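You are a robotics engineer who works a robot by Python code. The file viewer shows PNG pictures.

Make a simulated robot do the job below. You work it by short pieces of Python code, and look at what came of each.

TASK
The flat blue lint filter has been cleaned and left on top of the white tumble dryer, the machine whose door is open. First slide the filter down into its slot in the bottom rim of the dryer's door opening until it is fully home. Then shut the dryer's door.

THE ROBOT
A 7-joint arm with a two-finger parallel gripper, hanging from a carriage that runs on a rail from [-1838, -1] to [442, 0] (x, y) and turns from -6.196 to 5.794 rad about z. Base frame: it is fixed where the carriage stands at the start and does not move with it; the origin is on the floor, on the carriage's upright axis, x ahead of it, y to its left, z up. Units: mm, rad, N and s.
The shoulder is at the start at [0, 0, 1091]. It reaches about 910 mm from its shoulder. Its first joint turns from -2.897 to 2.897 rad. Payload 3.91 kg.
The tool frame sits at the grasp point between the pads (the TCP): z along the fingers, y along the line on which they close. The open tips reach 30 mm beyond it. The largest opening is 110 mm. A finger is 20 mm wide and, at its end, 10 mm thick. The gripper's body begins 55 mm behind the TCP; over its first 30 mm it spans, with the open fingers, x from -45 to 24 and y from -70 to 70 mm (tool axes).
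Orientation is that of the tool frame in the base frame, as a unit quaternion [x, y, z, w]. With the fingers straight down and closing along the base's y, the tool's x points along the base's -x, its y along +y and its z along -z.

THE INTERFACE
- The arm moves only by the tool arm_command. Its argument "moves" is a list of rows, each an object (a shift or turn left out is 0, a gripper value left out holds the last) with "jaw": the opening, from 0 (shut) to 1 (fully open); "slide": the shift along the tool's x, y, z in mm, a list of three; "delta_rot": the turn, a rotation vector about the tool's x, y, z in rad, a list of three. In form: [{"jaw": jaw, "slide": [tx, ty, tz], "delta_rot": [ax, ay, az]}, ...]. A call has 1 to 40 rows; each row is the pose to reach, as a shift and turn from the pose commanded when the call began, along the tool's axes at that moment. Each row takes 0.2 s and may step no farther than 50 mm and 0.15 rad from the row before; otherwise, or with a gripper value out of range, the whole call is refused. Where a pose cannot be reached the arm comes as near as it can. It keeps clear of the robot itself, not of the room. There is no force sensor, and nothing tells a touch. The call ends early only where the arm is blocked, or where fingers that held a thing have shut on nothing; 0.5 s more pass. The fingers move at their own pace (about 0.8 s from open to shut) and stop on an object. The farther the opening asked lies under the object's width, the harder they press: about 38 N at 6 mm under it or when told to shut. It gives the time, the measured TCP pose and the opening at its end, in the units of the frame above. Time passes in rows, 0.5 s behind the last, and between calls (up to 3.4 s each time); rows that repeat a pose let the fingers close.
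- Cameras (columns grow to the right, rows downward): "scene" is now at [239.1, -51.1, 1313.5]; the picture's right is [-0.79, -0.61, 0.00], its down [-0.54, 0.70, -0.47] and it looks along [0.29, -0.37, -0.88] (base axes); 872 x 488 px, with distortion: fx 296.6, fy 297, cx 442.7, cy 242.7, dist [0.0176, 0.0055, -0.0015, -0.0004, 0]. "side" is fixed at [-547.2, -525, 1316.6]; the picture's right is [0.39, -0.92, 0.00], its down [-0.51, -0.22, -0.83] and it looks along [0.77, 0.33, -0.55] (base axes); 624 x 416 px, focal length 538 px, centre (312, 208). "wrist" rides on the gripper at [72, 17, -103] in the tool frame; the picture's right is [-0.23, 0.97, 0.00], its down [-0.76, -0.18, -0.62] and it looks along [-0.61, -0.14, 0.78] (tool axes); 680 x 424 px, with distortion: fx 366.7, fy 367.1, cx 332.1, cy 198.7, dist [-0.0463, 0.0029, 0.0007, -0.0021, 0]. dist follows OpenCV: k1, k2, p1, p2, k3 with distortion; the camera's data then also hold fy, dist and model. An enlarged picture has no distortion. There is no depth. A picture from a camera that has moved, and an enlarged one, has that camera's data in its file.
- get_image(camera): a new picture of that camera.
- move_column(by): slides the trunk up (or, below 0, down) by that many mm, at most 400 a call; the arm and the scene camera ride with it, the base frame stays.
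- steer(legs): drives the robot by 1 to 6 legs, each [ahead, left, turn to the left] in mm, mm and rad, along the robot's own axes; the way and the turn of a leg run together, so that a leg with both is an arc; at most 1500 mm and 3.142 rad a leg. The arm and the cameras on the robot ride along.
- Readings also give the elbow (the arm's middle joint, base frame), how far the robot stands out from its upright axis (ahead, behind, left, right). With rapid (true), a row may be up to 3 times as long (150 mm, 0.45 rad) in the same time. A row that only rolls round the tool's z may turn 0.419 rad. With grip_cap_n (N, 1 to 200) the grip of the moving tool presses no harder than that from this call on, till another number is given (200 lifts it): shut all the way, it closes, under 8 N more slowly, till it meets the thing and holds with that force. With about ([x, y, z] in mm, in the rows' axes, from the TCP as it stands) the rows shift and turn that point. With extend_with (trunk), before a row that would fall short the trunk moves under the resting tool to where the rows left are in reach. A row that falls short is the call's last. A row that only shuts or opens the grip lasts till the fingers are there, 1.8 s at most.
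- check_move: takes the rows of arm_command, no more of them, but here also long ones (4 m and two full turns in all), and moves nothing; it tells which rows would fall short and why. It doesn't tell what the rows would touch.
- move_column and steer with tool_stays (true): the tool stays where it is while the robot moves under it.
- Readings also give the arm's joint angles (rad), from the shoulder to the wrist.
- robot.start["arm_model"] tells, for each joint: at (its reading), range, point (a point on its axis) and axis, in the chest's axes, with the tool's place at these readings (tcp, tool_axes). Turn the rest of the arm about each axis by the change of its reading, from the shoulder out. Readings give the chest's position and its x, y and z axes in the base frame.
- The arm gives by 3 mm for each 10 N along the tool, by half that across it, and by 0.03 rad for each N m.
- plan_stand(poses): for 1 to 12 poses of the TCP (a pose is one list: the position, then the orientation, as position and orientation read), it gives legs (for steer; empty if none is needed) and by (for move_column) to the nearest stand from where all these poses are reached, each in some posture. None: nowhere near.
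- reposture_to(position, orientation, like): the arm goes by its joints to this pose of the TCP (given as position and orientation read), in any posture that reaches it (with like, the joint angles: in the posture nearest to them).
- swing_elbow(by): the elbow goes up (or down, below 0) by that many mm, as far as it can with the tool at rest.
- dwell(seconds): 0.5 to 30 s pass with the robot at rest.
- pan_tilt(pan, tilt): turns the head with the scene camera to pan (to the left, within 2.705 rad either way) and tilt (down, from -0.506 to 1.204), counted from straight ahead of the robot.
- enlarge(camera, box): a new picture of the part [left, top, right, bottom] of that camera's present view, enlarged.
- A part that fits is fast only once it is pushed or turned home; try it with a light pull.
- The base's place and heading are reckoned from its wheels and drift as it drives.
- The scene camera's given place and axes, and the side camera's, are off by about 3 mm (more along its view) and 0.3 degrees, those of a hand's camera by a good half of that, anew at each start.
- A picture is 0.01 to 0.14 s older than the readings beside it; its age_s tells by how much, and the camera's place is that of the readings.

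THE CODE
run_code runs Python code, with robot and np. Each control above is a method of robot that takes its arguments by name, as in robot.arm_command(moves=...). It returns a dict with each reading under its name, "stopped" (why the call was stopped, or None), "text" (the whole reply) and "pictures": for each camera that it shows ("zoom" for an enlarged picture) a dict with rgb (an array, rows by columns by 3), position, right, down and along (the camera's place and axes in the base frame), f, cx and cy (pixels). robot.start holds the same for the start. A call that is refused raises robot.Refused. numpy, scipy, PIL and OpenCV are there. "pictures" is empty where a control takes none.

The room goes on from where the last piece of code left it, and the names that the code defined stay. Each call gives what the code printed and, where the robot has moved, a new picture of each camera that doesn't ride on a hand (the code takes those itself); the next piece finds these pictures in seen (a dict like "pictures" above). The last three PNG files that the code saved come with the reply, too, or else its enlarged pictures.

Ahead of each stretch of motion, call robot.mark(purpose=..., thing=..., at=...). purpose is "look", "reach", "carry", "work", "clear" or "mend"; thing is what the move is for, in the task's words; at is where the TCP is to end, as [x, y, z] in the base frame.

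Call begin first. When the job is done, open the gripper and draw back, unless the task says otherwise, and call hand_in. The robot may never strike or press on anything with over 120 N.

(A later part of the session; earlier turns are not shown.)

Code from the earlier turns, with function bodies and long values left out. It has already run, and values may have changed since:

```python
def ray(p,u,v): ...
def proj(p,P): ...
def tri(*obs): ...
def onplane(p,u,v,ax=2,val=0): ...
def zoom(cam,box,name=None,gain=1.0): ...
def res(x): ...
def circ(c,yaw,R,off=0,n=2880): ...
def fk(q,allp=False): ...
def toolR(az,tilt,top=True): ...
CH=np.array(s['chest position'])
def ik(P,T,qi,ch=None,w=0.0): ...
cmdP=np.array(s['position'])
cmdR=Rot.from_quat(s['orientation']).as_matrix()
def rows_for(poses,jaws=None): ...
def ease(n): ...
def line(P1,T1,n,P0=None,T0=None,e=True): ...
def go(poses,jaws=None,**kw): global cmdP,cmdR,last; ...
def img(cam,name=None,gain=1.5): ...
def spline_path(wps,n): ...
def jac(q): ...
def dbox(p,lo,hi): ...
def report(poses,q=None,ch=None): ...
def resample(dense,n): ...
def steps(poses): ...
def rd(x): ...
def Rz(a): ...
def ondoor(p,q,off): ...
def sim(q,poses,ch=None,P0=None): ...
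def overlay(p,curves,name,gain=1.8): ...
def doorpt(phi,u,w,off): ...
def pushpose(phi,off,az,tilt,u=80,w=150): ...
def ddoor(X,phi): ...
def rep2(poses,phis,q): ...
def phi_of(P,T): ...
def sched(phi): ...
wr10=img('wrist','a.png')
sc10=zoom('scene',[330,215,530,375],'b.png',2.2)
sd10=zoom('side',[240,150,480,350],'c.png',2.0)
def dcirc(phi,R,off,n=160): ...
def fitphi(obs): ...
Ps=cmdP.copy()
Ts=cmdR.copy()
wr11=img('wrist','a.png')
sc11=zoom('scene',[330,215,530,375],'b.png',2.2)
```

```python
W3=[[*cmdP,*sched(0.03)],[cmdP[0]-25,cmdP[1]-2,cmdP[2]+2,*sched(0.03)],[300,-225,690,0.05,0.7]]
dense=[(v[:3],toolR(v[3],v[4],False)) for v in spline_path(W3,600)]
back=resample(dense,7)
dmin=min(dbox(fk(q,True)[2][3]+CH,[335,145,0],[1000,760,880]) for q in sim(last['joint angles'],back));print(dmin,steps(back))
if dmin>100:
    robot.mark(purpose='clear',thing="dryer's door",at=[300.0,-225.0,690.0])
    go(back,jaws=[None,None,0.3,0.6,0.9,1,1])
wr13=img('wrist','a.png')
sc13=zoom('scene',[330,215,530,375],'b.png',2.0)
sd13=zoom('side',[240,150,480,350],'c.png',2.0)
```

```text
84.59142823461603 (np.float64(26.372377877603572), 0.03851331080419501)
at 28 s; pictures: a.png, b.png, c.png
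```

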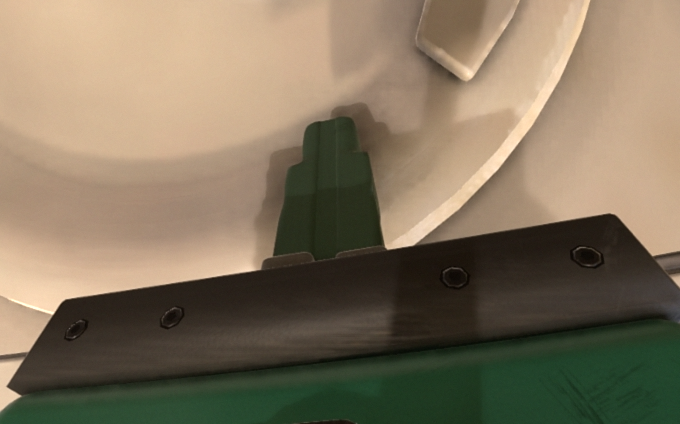

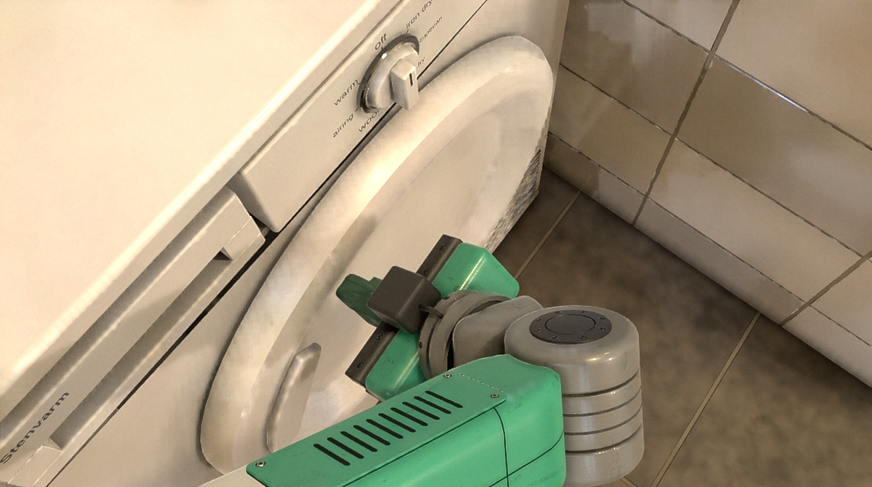

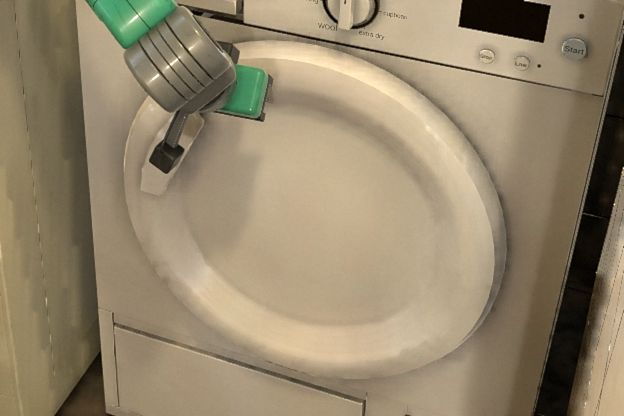

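```python
best=None
for end in ([300,-260,690,0.15,0.65],[290,-260,700,0.25,0.55],[310,-240,720,0.2,0.6],[310,-250,690,0.3,0.7],[300,-240,730,0.2,0.5]):
    W3=[[*cmdP,*sched(0.03)],[cmdP[0]-18,cmdP[1]-2,cmdP[2]+1,*sched(0.03)],end]
    b=resample([(v[:3],toolR(v[3],v[4],False)) for v in spline_path(W3,600)],7)
    qs=sim(last['joint angles'],b)
    d=min(dbox(fk(q,True)[2][3]+CH,[335,145,0],[1000,760,880]) for q in qs);print(end,round(d),qs[-1].round(2),steps(b))
    if best is None or d>best[0]:best=(d,b,end)
if best[0]>100:
    robot.mark(purpose='clear',thing="dryer's door",at=[float(v) for v in best[2][:3]])
    go(best[1],jaws=[None,None,0.3,0.6,0.9,1,1])
wr13=img('wrist','a.png')
sc13=zoom('scene',[330,215,530,375],'b.png',2.0)
sd13=zoom('side',[240,150,480,350],'c.png',2.0)
```

```text
[300, -260, 690, 0.15, 0.65] 90 [-0.18  1.16  2.08  2.12 -0.45 -1.81 -2.24] (np.float64(30.64358283293798), 0.05176049593681696)
[290, -260, 700, 0.25, 0.55] 90 [-0.18  1.17  2.01  2.13 -0.59 -1.82 -2.3 ] (np.float64(32.704856788557244), 0.07956436208069129)
[310, -240, 720, 0.2, 0.6] 94 [-0.25  1.24  2.03  2.2  -0.57 -1.81 -2.25] (np.float64(28.340769565147177), 0.06427508812377972)
[310, -250, 690, 0.3, 0.7] 89 [-0.16  1.16  2.07  2.07 -0.47 -1.89 -2.35] (np.float64(28.48422686179897), 0.06381530067695079)
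[300, -240, 730, 0.2, 0.5] 95 [-0.28  1.25  1.98  2.23 -0.67 -1.77 -2.23] (np.float64(30.461186116258737), 0.08276005887893323)
at 28 s; pictures: a.png, b.png, c.png
```

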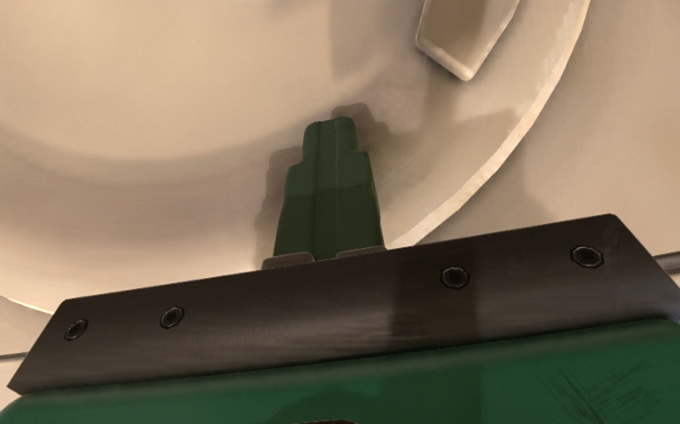

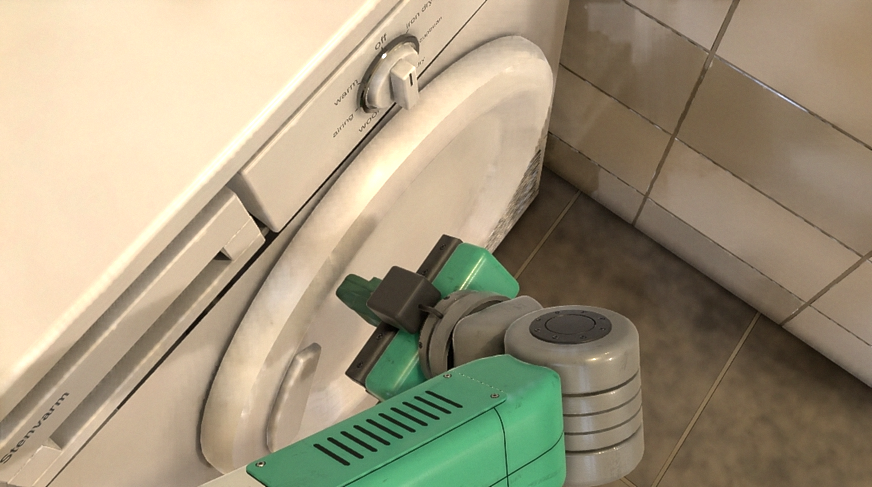

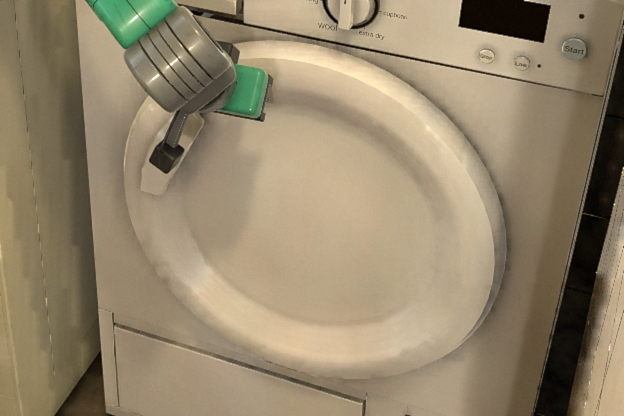

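```python
robot.mark(purpose='clear',thing="dryer's door",at=[float(v) for v in best[2][:3]])
go(best[1],jaws=[None,None,0.3,0.6,0.9,1,1])
wr13=img('wrist','a.png')
sc13=zoom('scene',[320,215,530,395],'b.png',2.0)
sd13=zoom('side',[240,150,480,350],'c.png',2.0)
```

```text
time: 29.3
position: [298.4, -239.8, 729.8]
orientation: [-0.096, 0.964, 0.024, 0.246]
opening: 110.1
joint angles: [-0.286, 1.237, 1.979, 2.232, -0.663, -1.784, -2.217]
elbow: [327.4, 61.0, 959.5]
joints allow a turn about the tool's z of: [5.76, -1.222]
trunk travel left (down, up): [-13.0, 567.0]
robot x, y, heading: [1.8, 1.1, -0.004]
stands out: [409.0, 94.0, 136.0, 316.0]
chest position: [0.2, -0.7, 1091.6]
chest axes: [[1.0, 0.0, 0.0], [0.0, 1.0, -0.0001], [0.0, 0.0001, 1.0]]
head pan, tilt: [-0.918, 1.08]
err [-1.6  0.2 -0.2] [-0.001  0.    -0.002]
at 29 s; pictures: scene, side, a.png, b.png, c.png
```

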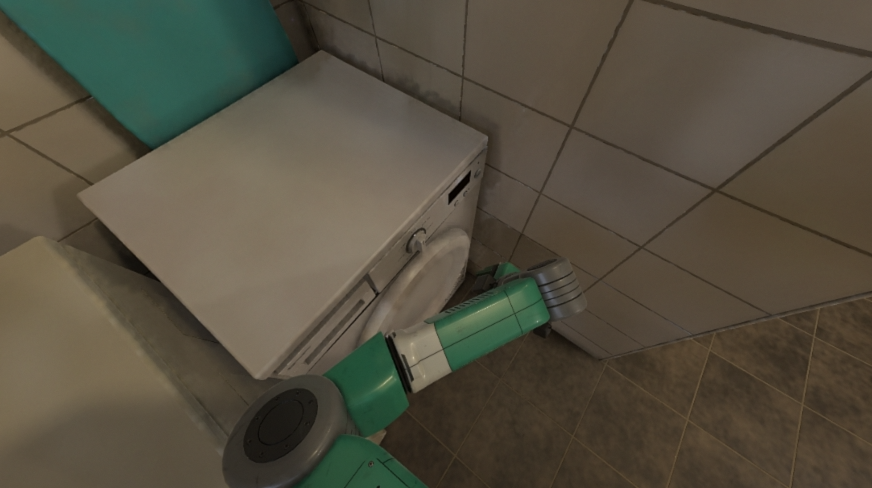

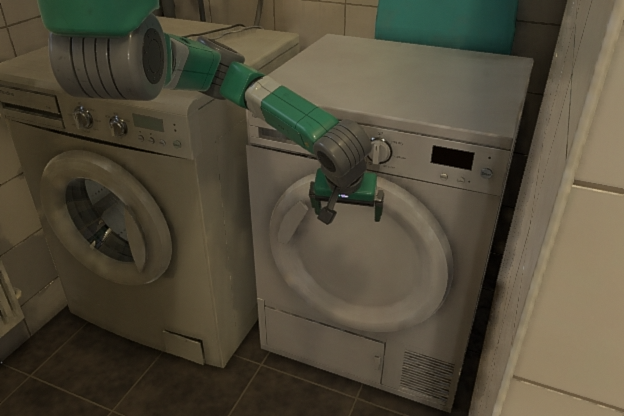

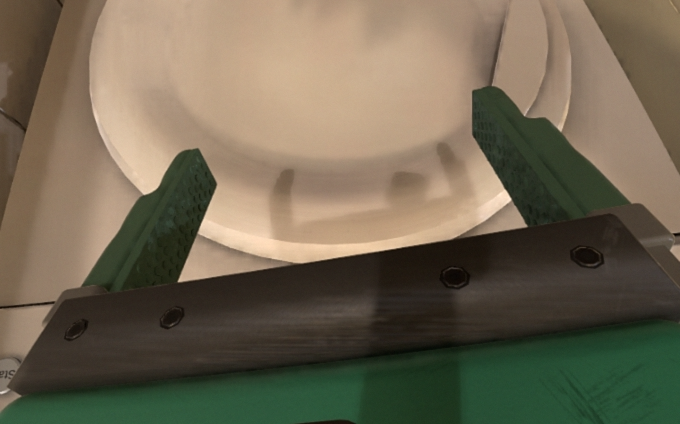

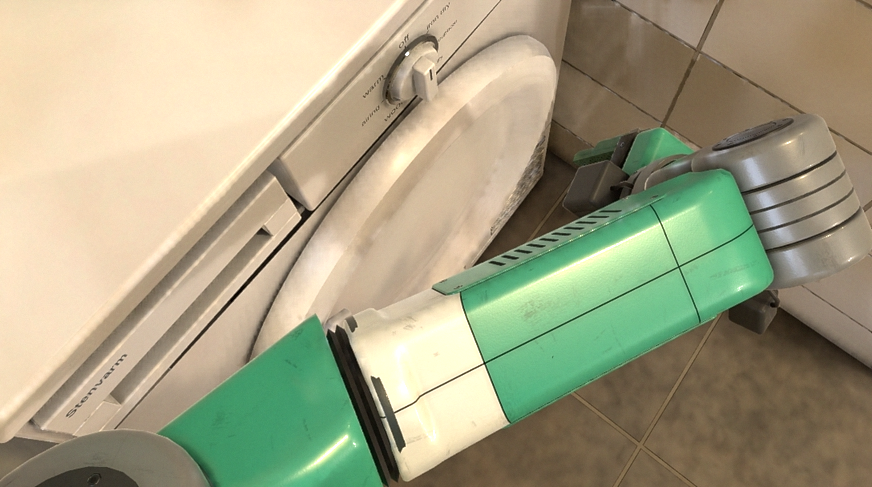

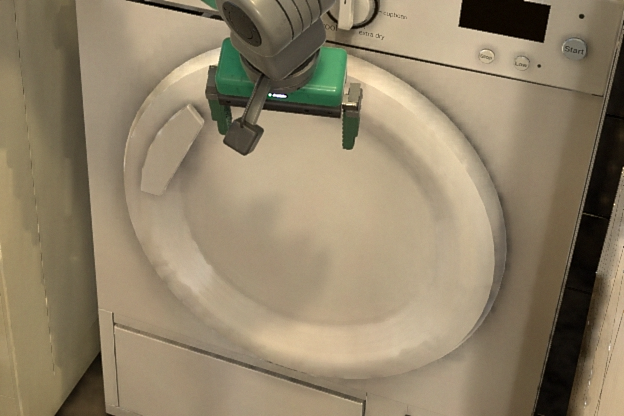

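Request:
hand_in()

```text
Handed in.
```

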